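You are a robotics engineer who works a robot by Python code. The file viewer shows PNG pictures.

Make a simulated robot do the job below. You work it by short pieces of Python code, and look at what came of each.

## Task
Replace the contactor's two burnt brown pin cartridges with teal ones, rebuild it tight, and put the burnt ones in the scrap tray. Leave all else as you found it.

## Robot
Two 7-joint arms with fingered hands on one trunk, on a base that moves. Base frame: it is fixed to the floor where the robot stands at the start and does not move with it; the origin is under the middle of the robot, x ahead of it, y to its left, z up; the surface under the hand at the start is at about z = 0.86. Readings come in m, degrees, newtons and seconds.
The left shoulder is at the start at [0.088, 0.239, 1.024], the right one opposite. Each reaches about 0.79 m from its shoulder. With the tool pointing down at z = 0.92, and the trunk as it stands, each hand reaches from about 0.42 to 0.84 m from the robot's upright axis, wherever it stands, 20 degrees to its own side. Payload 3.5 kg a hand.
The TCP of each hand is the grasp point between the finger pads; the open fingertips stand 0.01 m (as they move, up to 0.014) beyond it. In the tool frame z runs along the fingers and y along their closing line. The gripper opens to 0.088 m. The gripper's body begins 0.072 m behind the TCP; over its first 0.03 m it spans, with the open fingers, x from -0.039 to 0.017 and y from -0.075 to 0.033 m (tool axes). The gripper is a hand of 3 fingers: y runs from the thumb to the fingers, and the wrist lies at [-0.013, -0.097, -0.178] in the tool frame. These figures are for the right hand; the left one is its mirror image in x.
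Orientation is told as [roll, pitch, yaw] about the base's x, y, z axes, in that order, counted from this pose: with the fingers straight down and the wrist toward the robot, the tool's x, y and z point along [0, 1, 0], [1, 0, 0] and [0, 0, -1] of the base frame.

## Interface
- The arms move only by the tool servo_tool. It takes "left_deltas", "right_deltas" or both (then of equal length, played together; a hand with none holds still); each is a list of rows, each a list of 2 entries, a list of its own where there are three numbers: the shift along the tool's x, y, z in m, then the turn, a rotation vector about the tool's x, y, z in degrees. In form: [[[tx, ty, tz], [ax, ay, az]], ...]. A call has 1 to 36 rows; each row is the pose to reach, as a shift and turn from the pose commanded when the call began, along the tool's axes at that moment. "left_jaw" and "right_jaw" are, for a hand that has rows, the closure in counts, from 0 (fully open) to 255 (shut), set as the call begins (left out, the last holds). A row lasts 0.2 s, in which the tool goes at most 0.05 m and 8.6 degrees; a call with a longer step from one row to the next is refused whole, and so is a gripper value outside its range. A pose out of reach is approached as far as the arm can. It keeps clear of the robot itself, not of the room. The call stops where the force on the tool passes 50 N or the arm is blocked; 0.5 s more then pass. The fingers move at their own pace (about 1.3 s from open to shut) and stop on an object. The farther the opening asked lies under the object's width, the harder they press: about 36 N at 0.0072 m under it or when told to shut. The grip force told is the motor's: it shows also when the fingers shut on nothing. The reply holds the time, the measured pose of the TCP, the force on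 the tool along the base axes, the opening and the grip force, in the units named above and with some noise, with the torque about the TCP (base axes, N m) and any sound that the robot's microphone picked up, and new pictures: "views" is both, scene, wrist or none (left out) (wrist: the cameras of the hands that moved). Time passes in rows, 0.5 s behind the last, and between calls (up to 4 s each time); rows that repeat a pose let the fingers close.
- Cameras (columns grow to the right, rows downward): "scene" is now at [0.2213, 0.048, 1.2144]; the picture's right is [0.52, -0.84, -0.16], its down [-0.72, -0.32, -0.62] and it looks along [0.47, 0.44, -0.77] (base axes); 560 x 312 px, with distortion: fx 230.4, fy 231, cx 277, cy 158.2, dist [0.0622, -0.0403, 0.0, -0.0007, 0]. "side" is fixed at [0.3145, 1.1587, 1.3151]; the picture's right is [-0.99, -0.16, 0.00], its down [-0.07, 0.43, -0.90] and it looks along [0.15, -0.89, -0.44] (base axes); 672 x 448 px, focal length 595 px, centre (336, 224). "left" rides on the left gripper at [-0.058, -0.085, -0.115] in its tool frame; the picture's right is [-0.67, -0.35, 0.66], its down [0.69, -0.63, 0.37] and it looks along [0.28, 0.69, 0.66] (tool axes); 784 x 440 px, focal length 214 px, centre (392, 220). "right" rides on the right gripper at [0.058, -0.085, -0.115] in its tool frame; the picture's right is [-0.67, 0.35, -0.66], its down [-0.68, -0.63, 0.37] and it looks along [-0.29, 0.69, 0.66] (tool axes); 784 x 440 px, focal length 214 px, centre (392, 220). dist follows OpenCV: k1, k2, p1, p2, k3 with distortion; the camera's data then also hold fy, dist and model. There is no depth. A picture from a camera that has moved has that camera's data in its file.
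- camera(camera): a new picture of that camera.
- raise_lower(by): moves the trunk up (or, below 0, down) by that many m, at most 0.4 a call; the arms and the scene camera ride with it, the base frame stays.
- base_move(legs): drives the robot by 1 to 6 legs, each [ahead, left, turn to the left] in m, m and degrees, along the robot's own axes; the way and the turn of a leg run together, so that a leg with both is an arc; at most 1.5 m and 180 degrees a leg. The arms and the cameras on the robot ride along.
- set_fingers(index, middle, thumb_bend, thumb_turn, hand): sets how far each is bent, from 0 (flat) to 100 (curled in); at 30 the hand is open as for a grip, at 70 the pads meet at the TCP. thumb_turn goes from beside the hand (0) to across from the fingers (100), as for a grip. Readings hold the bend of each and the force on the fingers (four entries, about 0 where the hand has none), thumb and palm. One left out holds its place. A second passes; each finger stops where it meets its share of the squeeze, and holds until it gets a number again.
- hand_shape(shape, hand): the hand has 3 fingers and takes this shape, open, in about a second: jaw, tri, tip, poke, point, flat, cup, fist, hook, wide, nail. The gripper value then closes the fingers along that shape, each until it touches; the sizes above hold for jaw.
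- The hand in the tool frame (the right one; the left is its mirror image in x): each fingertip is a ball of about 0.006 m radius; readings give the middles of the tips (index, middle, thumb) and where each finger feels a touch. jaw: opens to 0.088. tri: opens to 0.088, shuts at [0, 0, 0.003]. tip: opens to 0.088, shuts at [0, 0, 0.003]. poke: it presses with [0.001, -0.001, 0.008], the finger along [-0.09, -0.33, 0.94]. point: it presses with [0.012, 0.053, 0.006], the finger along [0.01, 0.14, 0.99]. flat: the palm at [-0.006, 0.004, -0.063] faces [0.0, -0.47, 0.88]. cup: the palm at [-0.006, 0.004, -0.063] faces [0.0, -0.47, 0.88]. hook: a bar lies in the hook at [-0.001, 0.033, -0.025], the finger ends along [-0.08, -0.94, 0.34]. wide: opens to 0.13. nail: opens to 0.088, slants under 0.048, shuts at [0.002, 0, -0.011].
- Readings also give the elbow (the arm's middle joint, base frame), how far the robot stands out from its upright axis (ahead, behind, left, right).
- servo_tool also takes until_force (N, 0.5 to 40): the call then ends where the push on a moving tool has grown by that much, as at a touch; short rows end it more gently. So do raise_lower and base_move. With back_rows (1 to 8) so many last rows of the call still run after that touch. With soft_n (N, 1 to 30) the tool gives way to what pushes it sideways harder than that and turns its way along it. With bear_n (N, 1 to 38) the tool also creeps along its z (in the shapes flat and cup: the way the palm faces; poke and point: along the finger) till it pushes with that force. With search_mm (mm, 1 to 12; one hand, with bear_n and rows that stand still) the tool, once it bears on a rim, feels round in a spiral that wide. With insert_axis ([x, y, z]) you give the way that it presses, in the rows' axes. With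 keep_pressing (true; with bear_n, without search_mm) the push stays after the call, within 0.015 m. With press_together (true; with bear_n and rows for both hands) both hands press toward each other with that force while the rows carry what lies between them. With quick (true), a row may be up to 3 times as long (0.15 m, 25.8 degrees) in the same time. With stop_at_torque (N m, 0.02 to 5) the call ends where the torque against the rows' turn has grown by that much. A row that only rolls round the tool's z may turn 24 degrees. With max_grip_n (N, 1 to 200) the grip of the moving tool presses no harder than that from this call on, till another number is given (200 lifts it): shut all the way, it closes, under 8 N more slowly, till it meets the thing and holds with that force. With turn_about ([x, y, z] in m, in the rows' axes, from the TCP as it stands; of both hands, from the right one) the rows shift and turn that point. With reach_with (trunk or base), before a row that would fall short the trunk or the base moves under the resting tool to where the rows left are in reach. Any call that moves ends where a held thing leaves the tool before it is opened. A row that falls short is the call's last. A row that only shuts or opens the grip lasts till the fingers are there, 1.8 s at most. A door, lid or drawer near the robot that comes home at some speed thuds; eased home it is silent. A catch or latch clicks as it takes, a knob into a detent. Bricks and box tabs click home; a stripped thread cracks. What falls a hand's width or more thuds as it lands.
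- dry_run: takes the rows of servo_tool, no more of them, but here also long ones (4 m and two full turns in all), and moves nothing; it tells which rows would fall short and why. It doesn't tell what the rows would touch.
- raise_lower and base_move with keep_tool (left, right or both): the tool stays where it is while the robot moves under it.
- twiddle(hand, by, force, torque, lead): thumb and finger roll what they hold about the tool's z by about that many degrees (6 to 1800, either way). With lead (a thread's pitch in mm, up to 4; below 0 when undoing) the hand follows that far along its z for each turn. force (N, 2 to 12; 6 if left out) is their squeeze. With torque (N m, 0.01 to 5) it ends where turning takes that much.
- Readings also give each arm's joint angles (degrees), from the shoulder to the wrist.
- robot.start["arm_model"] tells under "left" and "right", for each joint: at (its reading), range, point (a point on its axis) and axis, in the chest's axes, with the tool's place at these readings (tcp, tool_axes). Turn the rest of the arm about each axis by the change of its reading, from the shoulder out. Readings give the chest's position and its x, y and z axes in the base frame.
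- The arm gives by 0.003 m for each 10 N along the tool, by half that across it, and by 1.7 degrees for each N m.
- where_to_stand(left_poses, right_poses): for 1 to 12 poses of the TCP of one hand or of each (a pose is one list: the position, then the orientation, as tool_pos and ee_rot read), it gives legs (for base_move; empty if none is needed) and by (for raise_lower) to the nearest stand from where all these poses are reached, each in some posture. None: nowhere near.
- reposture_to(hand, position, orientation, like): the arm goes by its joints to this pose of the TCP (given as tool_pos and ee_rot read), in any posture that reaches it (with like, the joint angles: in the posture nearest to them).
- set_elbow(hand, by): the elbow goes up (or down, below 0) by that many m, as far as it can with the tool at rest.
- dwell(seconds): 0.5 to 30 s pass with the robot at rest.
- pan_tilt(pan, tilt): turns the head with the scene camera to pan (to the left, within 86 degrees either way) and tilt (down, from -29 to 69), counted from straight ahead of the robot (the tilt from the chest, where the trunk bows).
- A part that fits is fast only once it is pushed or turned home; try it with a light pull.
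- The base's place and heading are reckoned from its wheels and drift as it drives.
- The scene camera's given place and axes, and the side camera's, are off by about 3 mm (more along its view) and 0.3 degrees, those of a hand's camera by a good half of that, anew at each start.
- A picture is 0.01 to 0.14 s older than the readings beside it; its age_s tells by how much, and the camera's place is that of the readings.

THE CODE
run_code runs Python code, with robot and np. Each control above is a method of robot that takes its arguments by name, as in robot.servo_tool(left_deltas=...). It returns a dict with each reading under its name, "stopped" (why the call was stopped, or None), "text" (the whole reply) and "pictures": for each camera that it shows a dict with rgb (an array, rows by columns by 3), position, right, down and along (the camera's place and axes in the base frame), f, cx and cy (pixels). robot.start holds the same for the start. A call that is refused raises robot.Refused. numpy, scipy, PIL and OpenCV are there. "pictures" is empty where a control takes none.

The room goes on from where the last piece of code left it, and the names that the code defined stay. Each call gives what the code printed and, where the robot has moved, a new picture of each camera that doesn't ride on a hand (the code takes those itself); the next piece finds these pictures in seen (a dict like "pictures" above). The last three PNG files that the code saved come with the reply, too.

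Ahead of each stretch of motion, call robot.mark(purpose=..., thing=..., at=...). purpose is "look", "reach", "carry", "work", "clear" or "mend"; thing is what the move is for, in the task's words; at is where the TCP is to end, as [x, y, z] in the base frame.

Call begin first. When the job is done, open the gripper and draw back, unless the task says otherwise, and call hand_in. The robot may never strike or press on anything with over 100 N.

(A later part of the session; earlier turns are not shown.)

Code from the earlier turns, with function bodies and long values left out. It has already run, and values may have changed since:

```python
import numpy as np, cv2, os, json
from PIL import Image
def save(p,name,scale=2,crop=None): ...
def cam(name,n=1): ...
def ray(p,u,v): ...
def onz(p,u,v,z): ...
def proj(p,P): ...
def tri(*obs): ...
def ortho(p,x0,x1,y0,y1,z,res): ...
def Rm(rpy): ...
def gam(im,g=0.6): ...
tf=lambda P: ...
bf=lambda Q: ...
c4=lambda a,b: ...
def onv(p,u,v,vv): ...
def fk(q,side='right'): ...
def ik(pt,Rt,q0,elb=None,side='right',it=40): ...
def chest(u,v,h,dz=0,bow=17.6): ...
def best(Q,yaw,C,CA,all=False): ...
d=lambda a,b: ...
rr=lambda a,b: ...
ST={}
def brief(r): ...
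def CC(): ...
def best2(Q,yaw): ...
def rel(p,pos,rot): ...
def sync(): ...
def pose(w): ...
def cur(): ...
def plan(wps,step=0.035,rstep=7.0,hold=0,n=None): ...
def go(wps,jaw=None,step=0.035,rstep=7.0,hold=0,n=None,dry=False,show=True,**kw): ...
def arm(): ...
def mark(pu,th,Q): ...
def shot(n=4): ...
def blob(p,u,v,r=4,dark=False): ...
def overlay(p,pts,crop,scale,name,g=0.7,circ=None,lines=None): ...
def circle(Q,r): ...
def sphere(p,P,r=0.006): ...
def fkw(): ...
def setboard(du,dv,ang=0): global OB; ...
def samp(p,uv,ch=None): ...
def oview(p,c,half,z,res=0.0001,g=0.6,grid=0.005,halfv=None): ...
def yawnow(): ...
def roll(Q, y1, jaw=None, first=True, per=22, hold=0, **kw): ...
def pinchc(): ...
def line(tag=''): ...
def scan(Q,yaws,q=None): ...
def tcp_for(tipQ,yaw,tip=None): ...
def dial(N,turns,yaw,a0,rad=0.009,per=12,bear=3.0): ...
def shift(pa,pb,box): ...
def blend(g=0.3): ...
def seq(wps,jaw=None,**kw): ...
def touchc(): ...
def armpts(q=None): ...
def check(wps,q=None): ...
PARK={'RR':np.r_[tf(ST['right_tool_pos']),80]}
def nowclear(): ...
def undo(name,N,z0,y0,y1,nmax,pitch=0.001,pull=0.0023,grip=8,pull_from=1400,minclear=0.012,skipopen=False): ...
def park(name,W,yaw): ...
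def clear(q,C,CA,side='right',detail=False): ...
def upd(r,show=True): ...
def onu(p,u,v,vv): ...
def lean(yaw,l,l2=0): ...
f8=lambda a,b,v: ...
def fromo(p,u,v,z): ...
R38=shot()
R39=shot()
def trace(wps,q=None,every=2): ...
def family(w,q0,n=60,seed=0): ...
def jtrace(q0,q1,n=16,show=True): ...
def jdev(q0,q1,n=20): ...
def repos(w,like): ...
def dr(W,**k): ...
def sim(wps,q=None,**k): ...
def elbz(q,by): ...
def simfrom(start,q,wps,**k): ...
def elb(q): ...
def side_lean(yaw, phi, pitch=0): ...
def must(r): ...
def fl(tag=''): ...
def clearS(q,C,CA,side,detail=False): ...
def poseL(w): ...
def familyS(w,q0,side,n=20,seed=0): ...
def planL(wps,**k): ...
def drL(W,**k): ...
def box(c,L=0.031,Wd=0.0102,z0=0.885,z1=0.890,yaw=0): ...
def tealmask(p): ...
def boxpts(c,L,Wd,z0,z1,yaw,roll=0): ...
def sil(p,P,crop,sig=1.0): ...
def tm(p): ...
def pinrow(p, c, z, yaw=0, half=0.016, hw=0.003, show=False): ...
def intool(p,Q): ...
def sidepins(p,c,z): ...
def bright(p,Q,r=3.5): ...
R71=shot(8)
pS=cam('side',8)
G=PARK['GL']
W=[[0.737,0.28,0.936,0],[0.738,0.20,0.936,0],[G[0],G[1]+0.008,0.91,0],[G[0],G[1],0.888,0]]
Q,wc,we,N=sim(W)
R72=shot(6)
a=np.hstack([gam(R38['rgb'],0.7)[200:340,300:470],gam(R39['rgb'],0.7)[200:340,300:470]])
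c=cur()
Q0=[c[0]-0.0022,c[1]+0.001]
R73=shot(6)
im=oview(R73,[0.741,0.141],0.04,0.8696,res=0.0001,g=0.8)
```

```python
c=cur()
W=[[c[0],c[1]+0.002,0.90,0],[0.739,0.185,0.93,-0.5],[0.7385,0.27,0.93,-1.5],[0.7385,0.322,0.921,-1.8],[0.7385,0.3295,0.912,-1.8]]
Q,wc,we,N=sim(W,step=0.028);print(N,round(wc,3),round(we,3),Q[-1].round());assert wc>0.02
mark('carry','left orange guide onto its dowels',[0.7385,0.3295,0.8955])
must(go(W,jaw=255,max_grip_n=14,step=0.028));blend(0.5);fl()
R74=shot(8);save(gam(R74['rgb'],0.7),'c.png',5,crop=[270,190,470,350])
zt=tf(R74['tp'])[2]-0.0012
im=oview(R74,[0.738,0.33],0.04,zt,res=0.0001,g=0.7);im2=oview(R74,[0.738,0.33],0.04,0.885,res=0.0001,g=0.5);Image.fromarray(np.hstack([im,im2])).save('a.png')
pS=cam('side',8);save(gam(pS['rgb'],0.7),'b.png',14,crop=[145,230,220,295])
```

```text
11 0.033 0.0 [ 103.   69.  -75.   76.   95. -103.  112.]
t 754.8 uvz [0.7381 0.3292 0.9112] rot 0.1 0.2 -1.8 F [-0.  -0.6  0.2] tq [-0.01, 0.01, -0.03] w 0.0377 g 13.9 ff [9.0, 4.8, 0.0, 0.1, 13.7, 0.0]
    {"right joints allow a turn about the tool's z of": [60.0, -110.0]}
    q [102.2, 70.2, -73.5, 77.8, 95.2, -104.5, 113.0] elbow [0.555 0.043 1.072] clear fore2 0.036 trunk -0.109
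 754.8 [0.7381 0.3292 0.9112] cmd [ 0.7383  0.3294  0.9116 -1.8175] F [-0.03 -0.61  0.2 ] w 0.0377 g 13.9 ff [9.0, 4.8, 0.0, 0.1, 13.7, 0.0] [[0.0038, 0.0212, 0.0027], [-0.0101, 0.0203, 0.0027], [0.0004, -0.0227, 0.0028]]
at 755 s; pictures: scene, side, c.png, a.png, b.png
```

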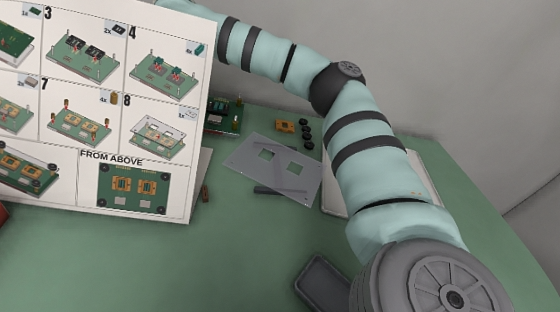

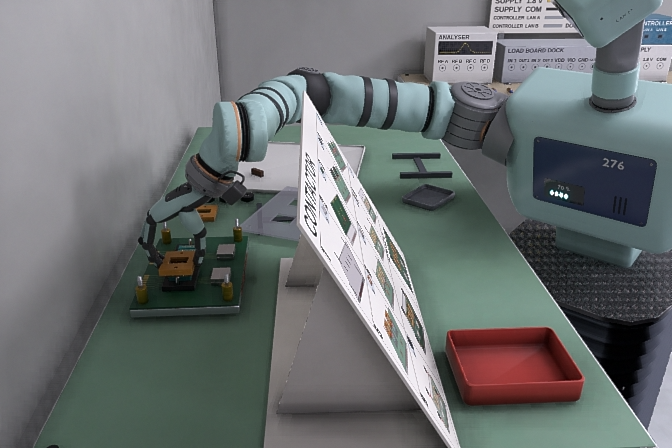

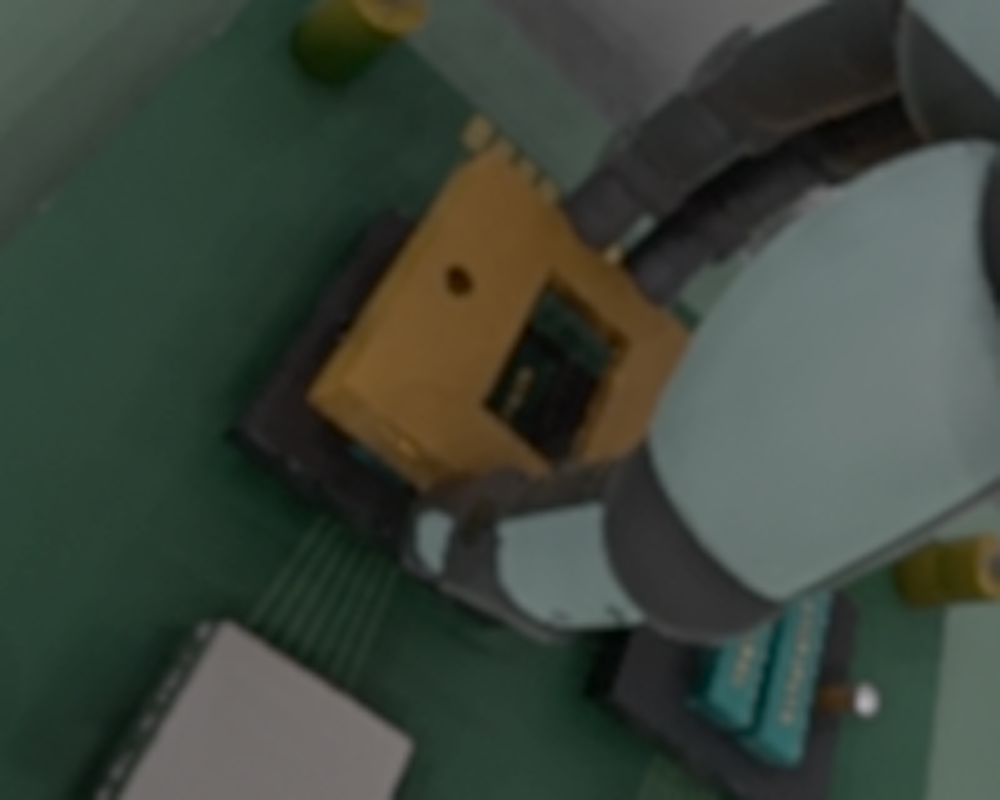

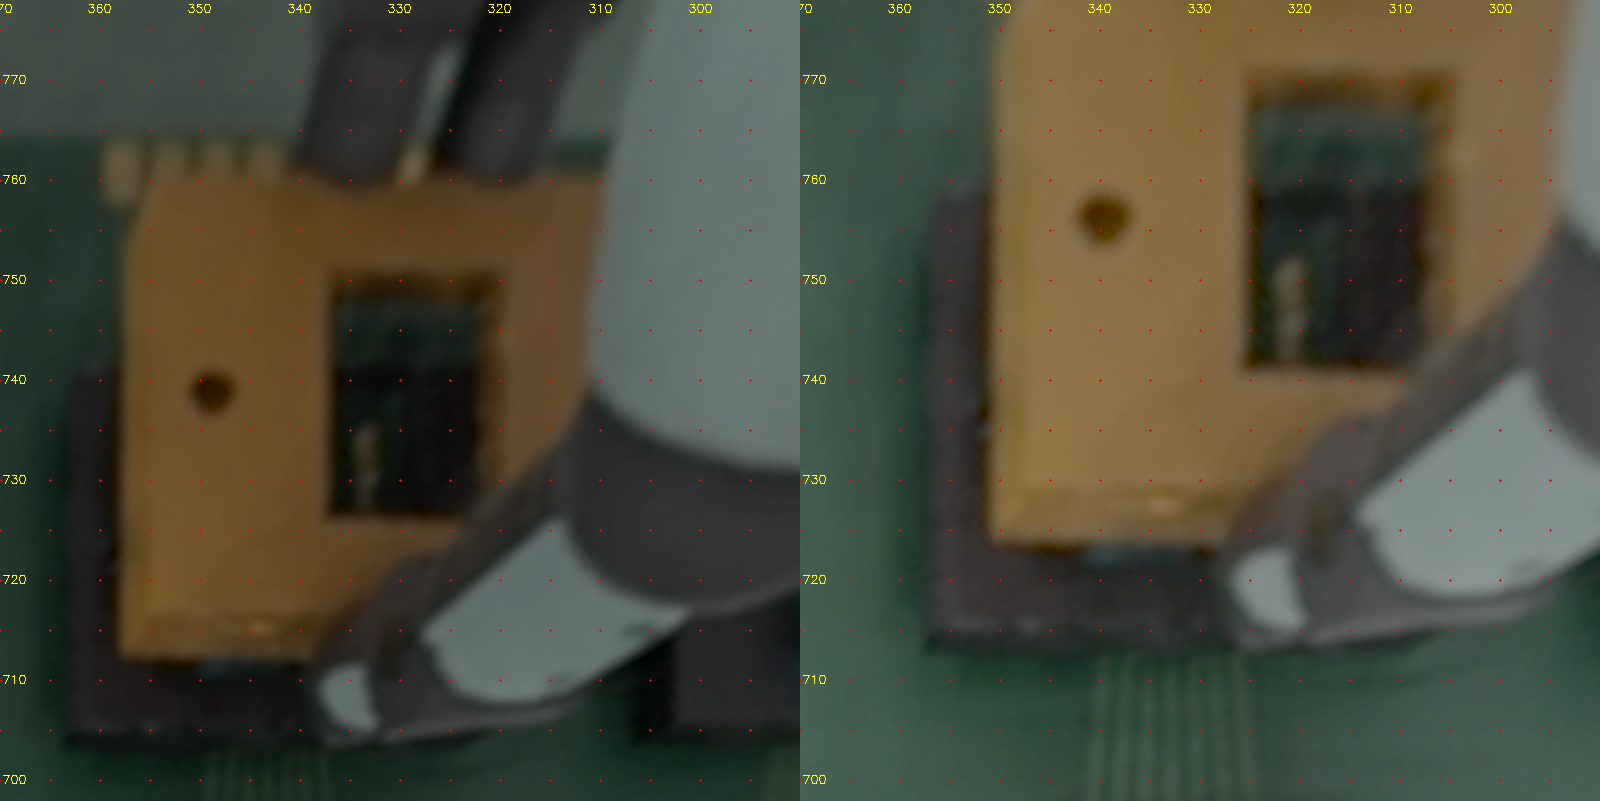

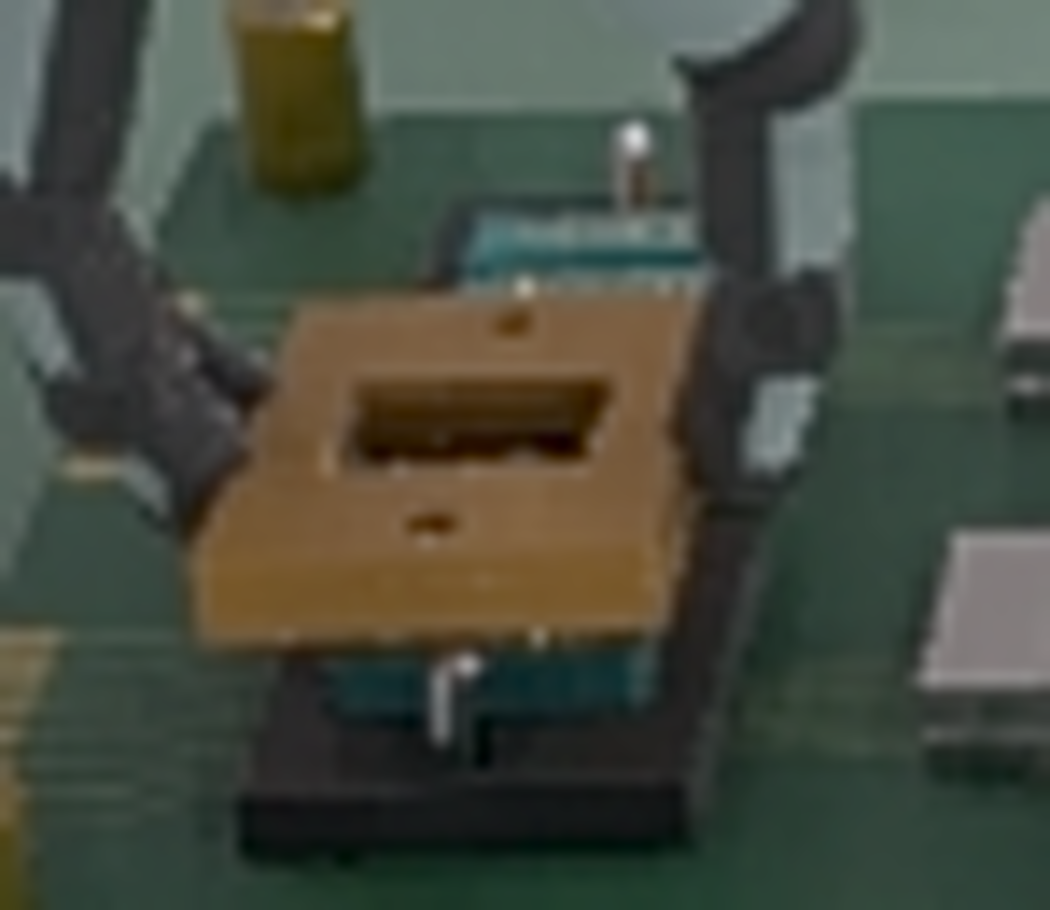

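```python
c=cur();Q0=[c[0]-0.0014,c[1]+0.0017];y=c[3]+0.3
r=seq([[*Q0,z,y] for z in (0.9095,0.9075,0.906,0.9045,0.903,0.9015,0.8995,0.8975,0.896,0.8945,0.893,0.892)],jaw=255,max_grip_n=14,until_force=4);fl()
R75=shot(8);save(gam(R75['rgb'],0.7),'c.png',5,crop=[270,190,470,350])
pS=cam('side',8);save(gam(pS['rgb'],0.7),'b.png',14,crop=[145,230,220,295])
```

```text
STOPPED stopped in row 7 (right hand): the force on the tool changed by as much as was asked; the commanded pose now lies on the row's line, as far along as the tool got
 756.7 [0.7389 0.3319 0.9055] cmd [ 0.7389  0.3319  0.9055 -1.85  ] F [1.88 0.6  1.2 ] w 0.0377 g 13.8 ff [9.8, 6.0, 0.0, 0.0, 13.5, 0.0] [[0.0042, 0.0208, 0.0029], [-0.0098, 0.0215, 0.003], [-0.0007, -0.0234, 0.0018]]
at 757 s; pictures: scene, side, c.png, b.png
```

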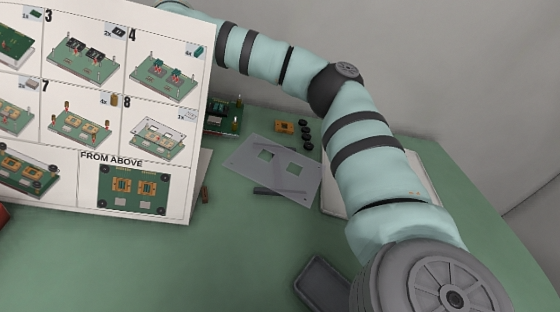

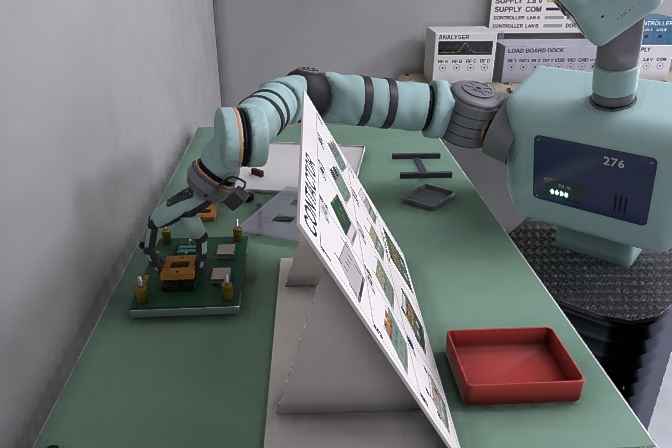

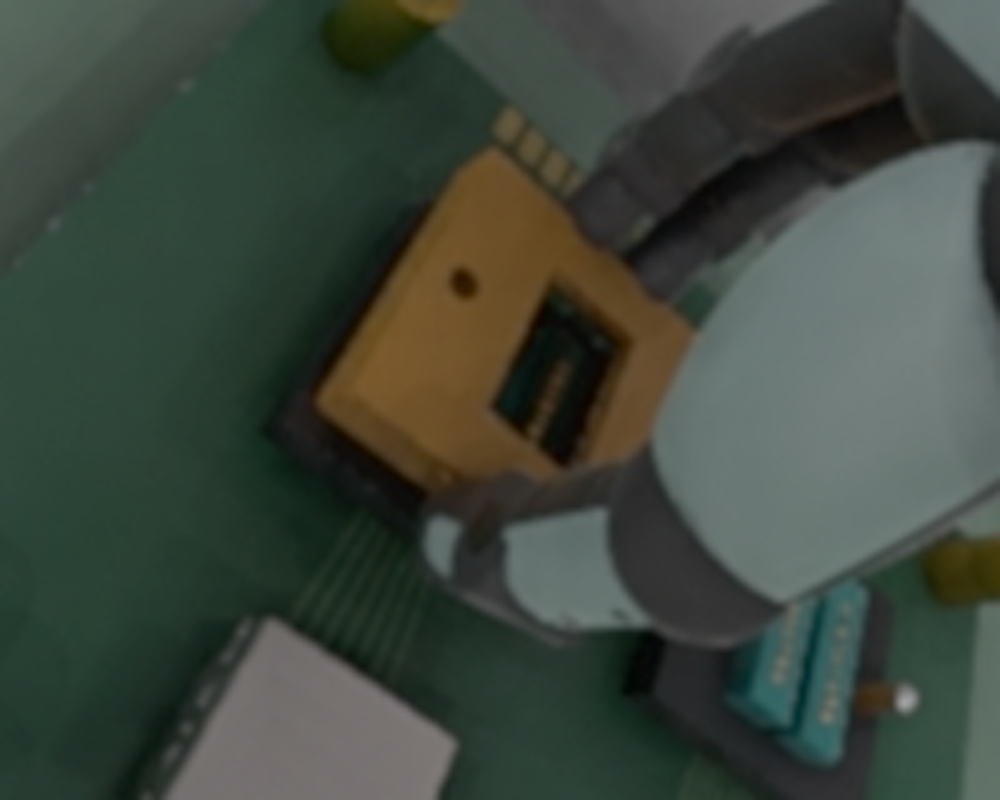

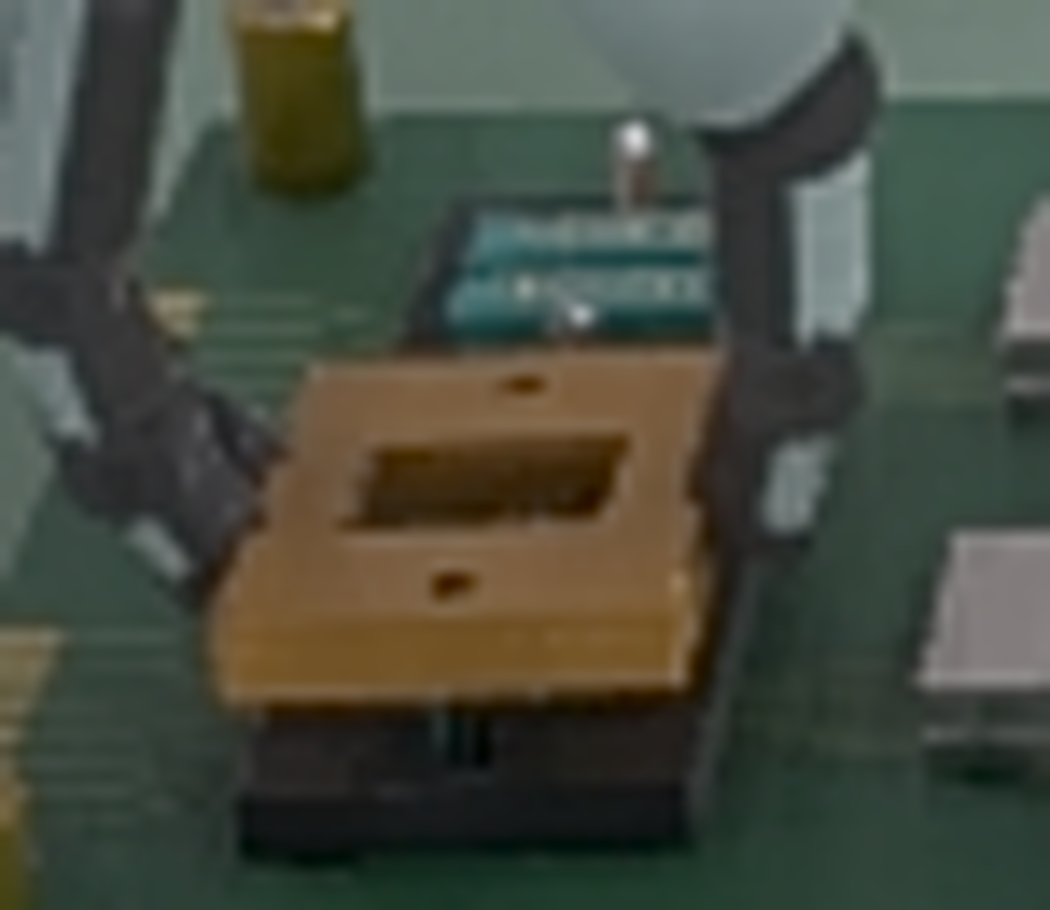

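```python
c=cur();Q0=[c[0]+0.0008,c[1]+0.0002];y=c[3]
r=seq([[*Q0,c[2]-dz,y] for dz in (0,0.001,0.002,0.0035,0.005,0.0065,0.008,0.0095,0.011,0.0125)],jaw=255,max_grip_n=14,until_force=5);fl();print(ST['right_wrist_torque'])
R75=shot(8);save(gam(R75['rgb'],0.7),'c.png',5,crop=[270,190,470,350])
pS=cam('side',8);save(gam(pS['rgb'],0.7),'b.png',14,crop=[145,230,220,295])
```

```text
STOPPED stopped in row 10 (right hand): the force on the tool changed by as much as was asked; the commanded pose now lies on the row's line, as far along as the tool got
 759.5 [0.7386 0.3311 0.8942] cmd [ 0.7386  0.3311  0.8942 -1.55  ] F [ 2.87 -0.44  2.9 ] w 0.0377 g 13.7 ff [10.3, 5.8, 0.0, 0.0, 13.6, 0.1] [[0.0039, 0.0207, 0.0025], [-0.0099, 0.0207, 0.0033], [-0.0015, -0.0232, 0.0008]]
[0.01, 0.0, 0.01]
at 759 s; pictures: scene, side, c.png, b.png
```

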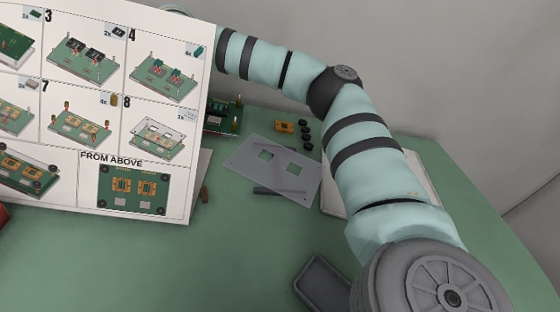

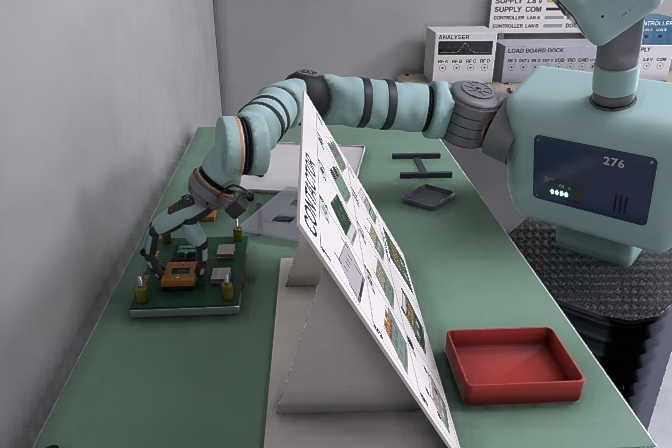

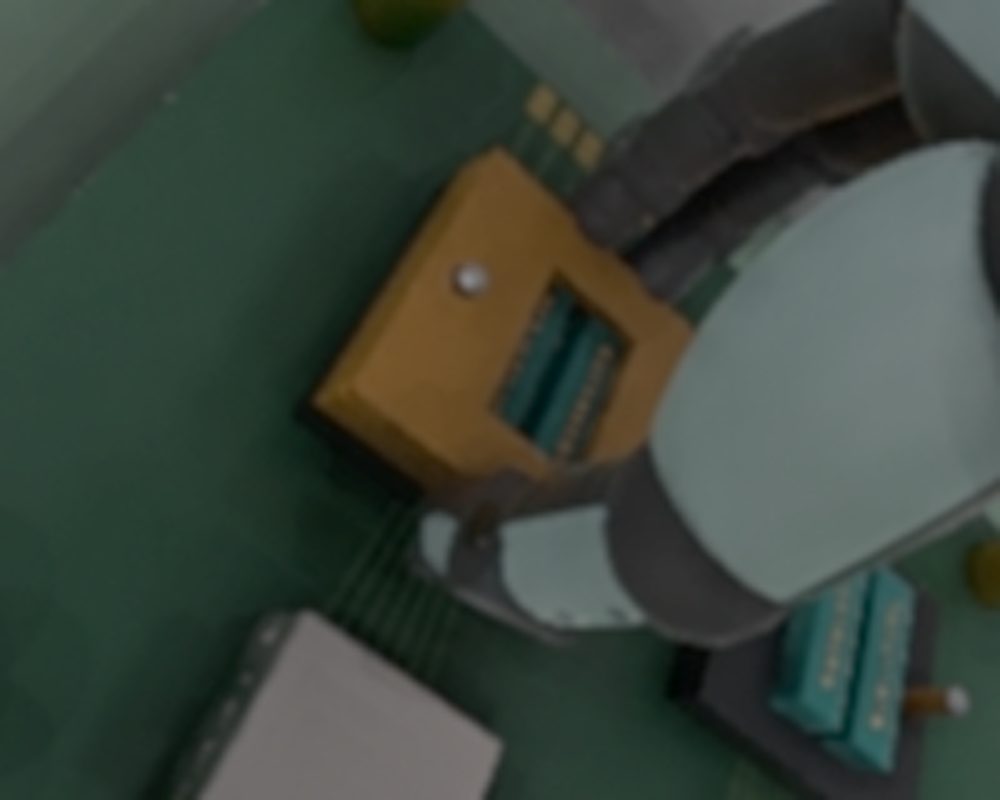

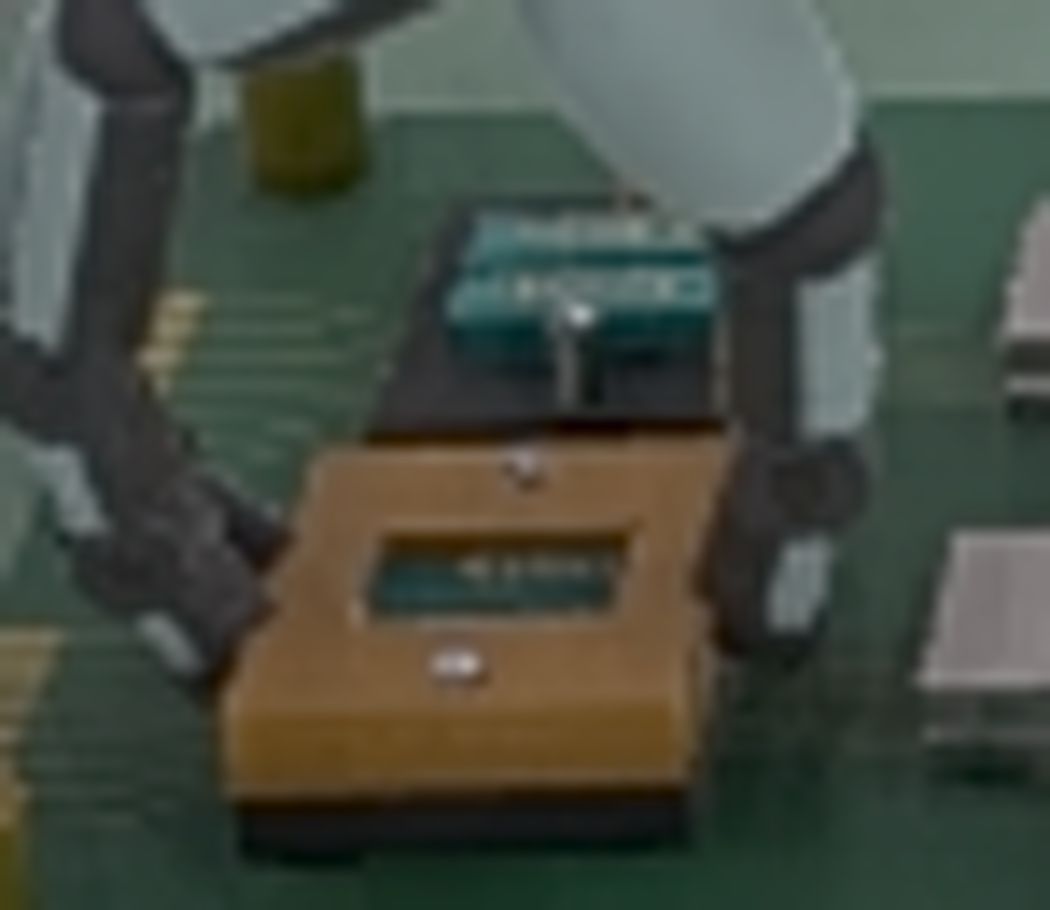

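```python
c=cur();mark('clear','left orange guide',[c[0],c[1],0.915])
must(seq([[c[0]+0.0005,c[1],c[2],c[3]]]*2+[[c[0]+0.0005,c[1],c[2]+0.005,c[3]]],jaw=92))
G=PARK['GR'];mark('reach','right orange guide',G[:3])
W=[[0.739,0.325,0.915,-1],[0.738,0.27,0.934,0],[0.738,0.19,0.934,0],[0.741,0.09,0.91,0],[0.7415,G[1],0.887,0]]
Q,wc,we,N=sim(W);print(N,round(wc,3),round(we,3),Q[-1].round());assert wc>0.02
must(go(W,jaw=92));blend(0.5)
R76=shot(6)
im=oview(R76,[0.741,0.072],0.04,0.8696,res=0.0001,g=0.8);Image.fromarray(im).save('a.png')
pS=cam('side',8);save(gam(pS['rgb'],0.7),'b.png',14,crop=[145,230,220,295])
```

```text
11 0.033 0.0 [ 87. 115. -78. 107.  91. -73.  92.]
t 763.2 uvz [0.7414 0.0729 0.8851] rot 0.1 0.1 -0.2 F [ 0.9  0.4 -1. ] tq [0.01, -0.01, -0.04] w 0.0561 g 0.0 ff [0.1, 0.1, 0.1, 0.0, 0.1, 0.0]
    {"right joints allow a turn about the tool's z of": [60.0, -80.0]}
    q [85.0, 115.3, -75.5, 107.9, 91.5, -73.5, 93.0] elbow [ 0.475 -0.171  1.12 ] clear palm 0.073 trunk -0.11
at 763 s; pictures: scene, side, a.png, b.png
```

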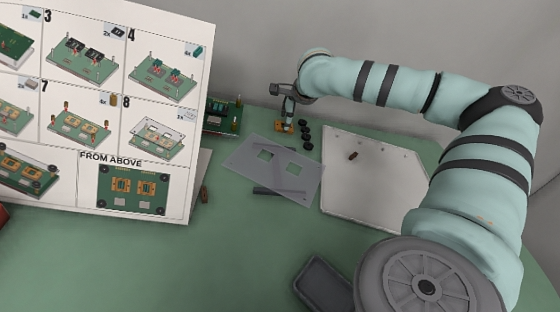

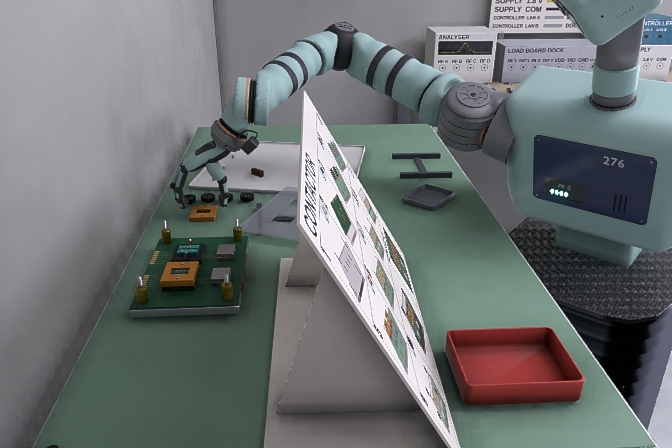

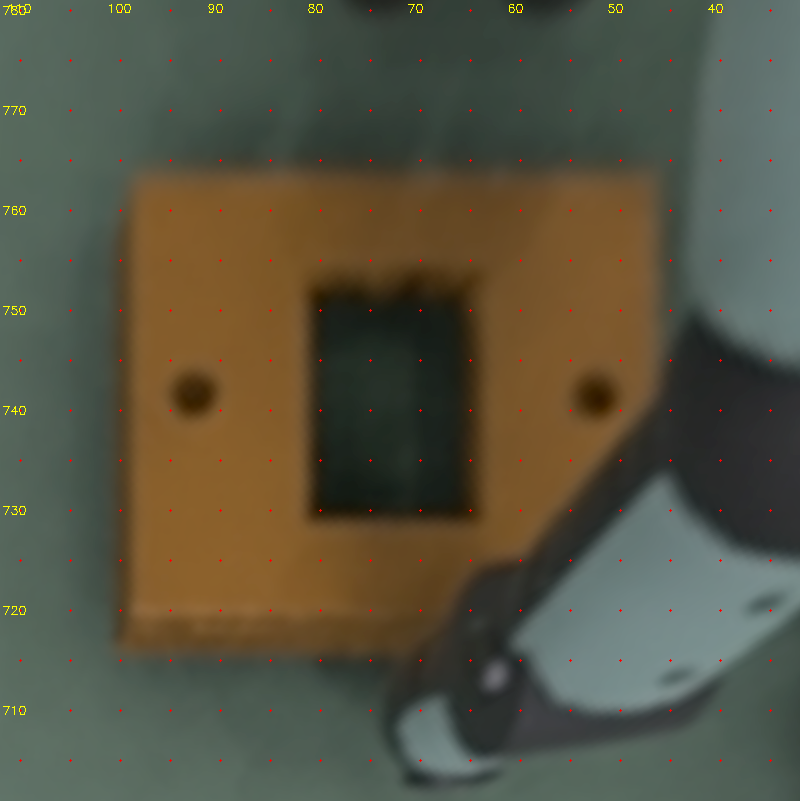

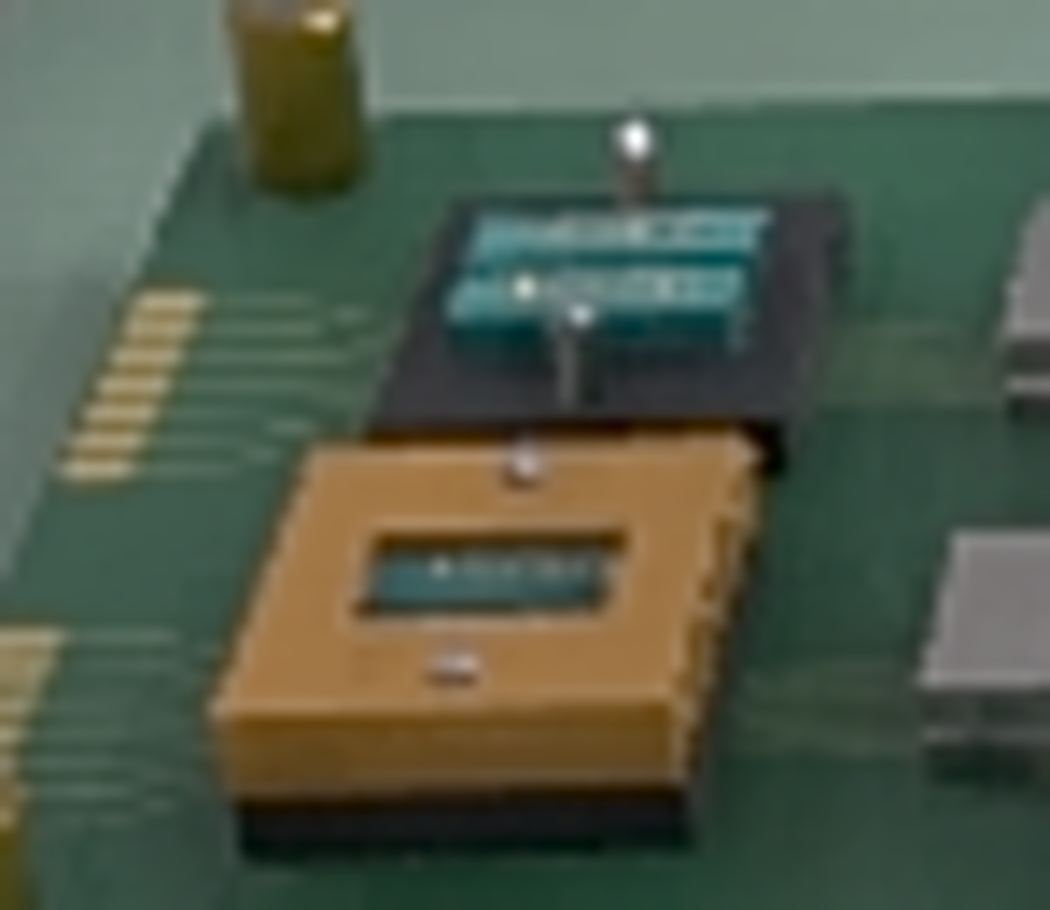

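```python
c=cur();Q0=[c[0]-0.0003,c[1]-0.0003]
r=go([[*Q0,0.878,0],[*Q0,0.866,0]],jaw=98,n=8,until_force=3,show=False);fl()
must(seq([None]*4,jaw=255,max_grip_n=14));fl('grip')
assert 0.035<ST['right_gripper_width']<0.041
R77=shot(4);c=cur()
W=[[c[0],c[1]+0.002,0.895,0],[0.74,0.15,0.928,0],[0.739,0.225,0.93,0],[0.7385,0.252,0.922,0],[0.7385,0.2585,0.912,0]]
Q,wc,we,N=sim(W,step=0.028);print(N,round(wc,3),round(we,3),Q[-1].round());assert wc>0.02
mark('carry','right orange guide onto its dowels',[0.7385,0.2585,0.8955])
must(go(W,jaw=255,max_grip_n=14,step=0.028));blend(0.5);fl()
R78=shot(8);save(gam(R78['rgb'],0.7),'c.png',5,crop=[270,190,470,350])
zt=tf(R78['tp'])[2]-0.0012
im=oview(R78,[0.738,0.258],0.04,zt,res=0.0001,g=0.7);im2=oview(R78,[0.738,0.258],0.04,0.885,res=0.0001,g=0.5);Image.fromarray(np.hstack([im,im2])).save('a.png')
pS=cam('side',8);save(gam(pS['rgb'],0.7),'b.png',14,crop=[150,215,225,280])
```

```text
765.4 [0.7398 0.0722 0.87  ] cmd [ 0.7398  0.0722  0.87   -0.25  ] F [0.79 0.33 0.  ] w 0.0541 g 0.0 ff [0.0, 0.8, 0.0, 0.0, 0.0, 0.0] [None, [-0.0085, 0.0331, 0.0099], None]
grip 766.9 [0.7396 0.072  0.8701] cmd [ 0.7398  0.0722  0.87   -0.25  ] F [0.63 0.05 1.29] w 0.0389 g 13.8 ff [10.0, 4.7, 0.0, 0.0, 14.6, 0.0] [[0.0054, 0.0223, 0.0036], [-0.0089, 0.0225, 0.0033], [0.0002, -0.0236, 0.0034]]
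10 0.037 0.0 [  95.   83.  -69.   90.   95. -101.  110.]
t 769.4 uvz [0.7374 0.2593 0.9096] rot 0.0 -0.1 0.2 F [-0.2  0.3 -0.1] tq [-0.01, 0.0, 0.03] w 0.038 g 14.3 ff [9.2, 4.6, 0.0, 0.0, 13.9, 0.0]
    {"right joints allow a turn about the tool's z of": [80.0, -130.0]}
    q [95.4, 83.3, -69.4, 91.2, 94.7, -101.1, 110.2] elbow [ 0.551 -0.029  1.075] clear disc 0.038 trunk -0.11
 769.4 [0.7374 0.2593 0.9096] cmd [0.7379 0.2589 0.9108 0.0525] F [-0.25  0.26 -0.1 ] w 0.038 g 14.3 ff [9.2, 4.6, 0.0, 0.0, 13.9, 0.0] [[0.0053, 0.0212, 0.0029], [-0.0086, 0.0225, 0.0026], [-0.0013, -0.0237, 0.0031]]
at 769 s; pictures: scene, side, c.png, a.png, b.png
```

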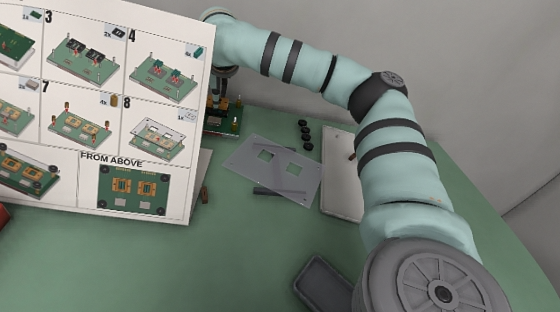

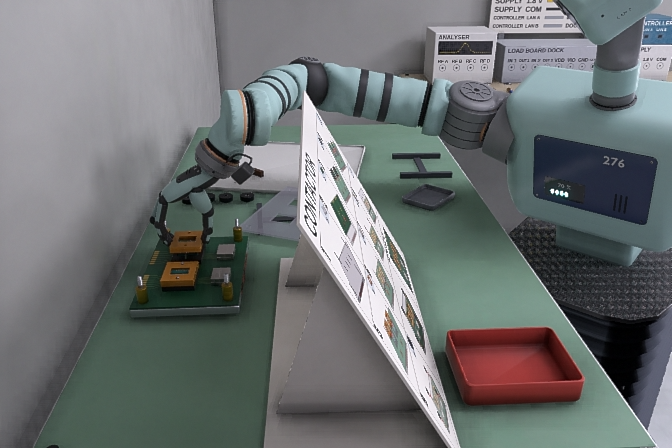

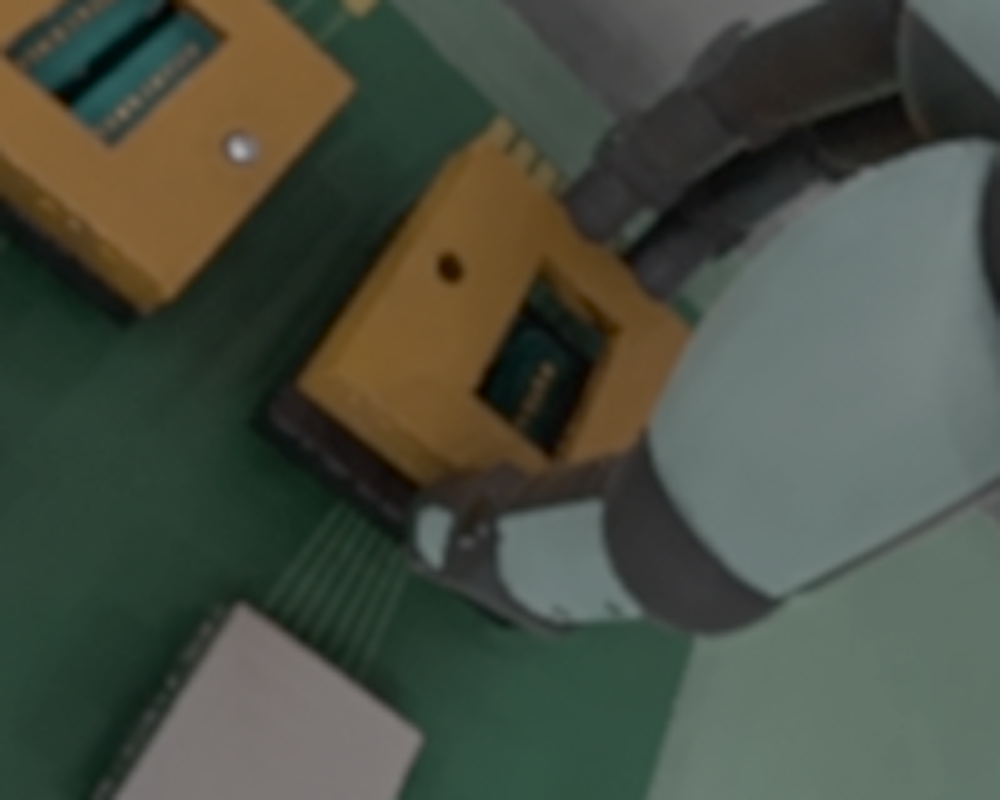

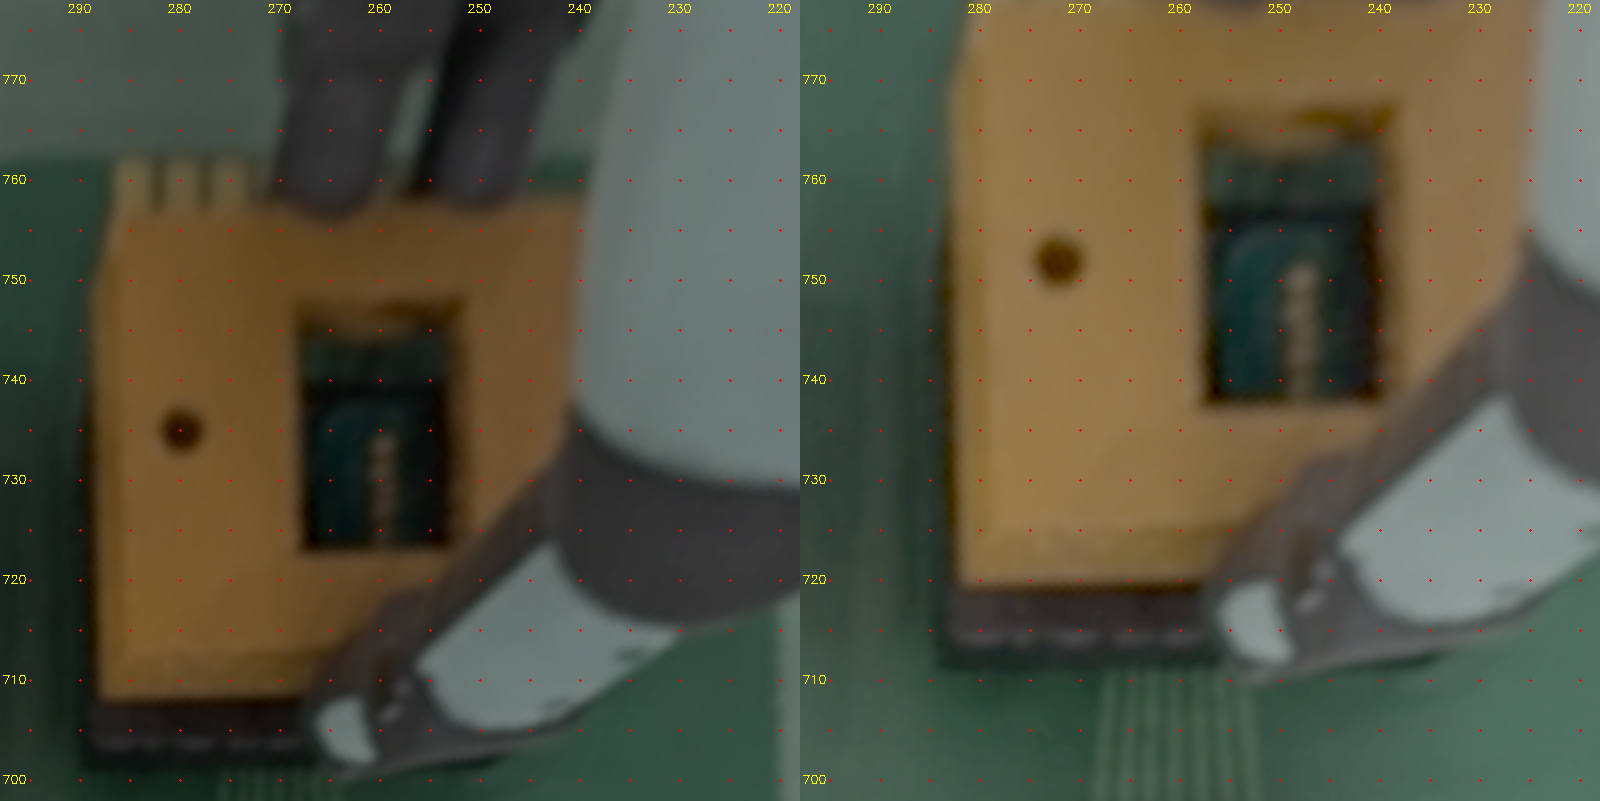

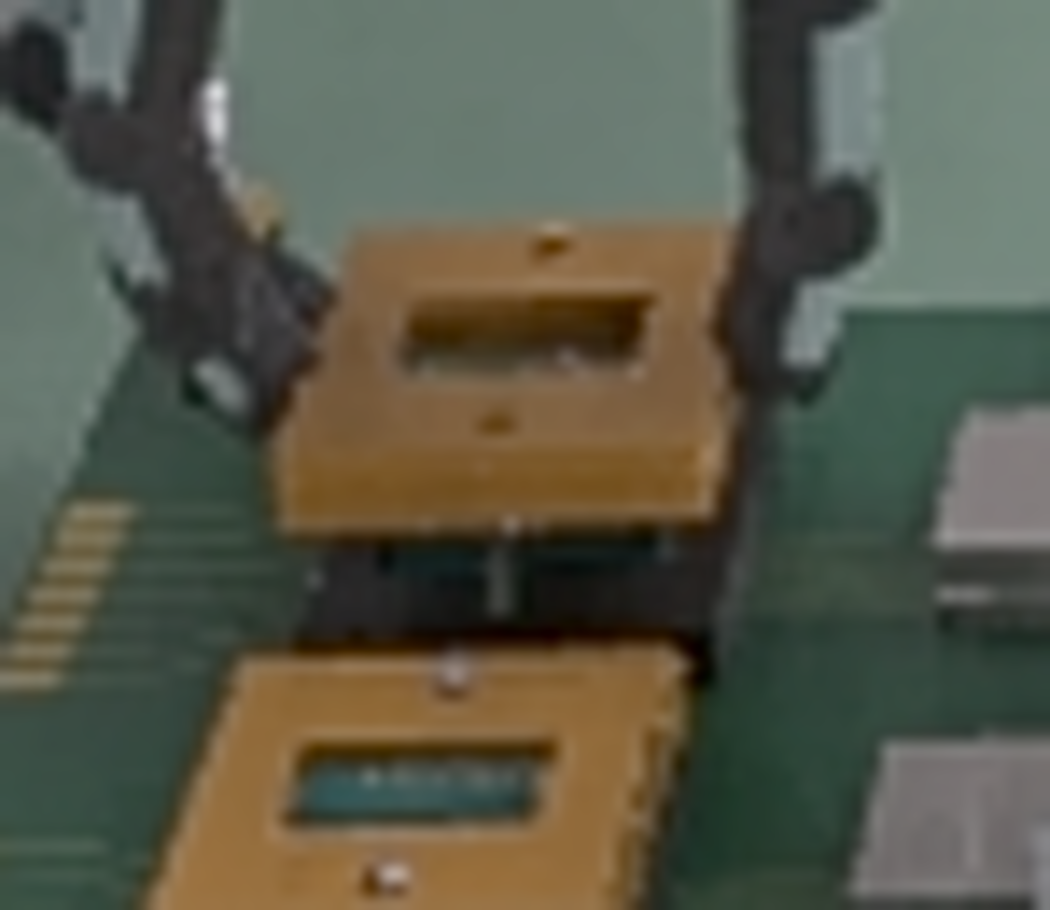

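```python
c=cur();Q0=[c[0]+0.001,c[1]-0.002];y=c[3]-1.3
r=seq([[*Q0,z,y] for z in (0.909,0.9075,0.906,0.9045,0.903,0.9015,0.8995,0.8975,0.896,0.8945,0.893,0.892)],jaw=255,max_grip_n=14,until_force=4.5);fl();print(ST['right_wrist_torque'])
R79=shot(8);save(gam(R79['rgb'],0.7),'c.png',5,crop=[270,190,470,350])
pS=cam('side',8);save(gam(pS['rgb'],0.7),'b.png',14,crop=[150,215,225,280])
```

```text
STOPPED stopped in row 12 (right hand): the force on the tool changed by as much as was asked; the commanded pose now lies on the row's line, as far along as the tool got
 772.6 [0.7388 0.2565 0.894 ] cmd [ 0.7388  0.2565  0.894  -1.15  ] F [-0.14 -0.17  2.2 ] w 0.038 g 13.7 ff [8.9, 4.8, 0.0, 0.0, 14.2, 0.0] [[0.0045, 0.0213, 0.0024], [-0.0089, 0.0213, 0.0023], [-0.0003, -0.0226, 0.0033]]
[-0.03, 0.0, -0.01]
at 773 s; pictures: scene, side, c.png, b.png
```

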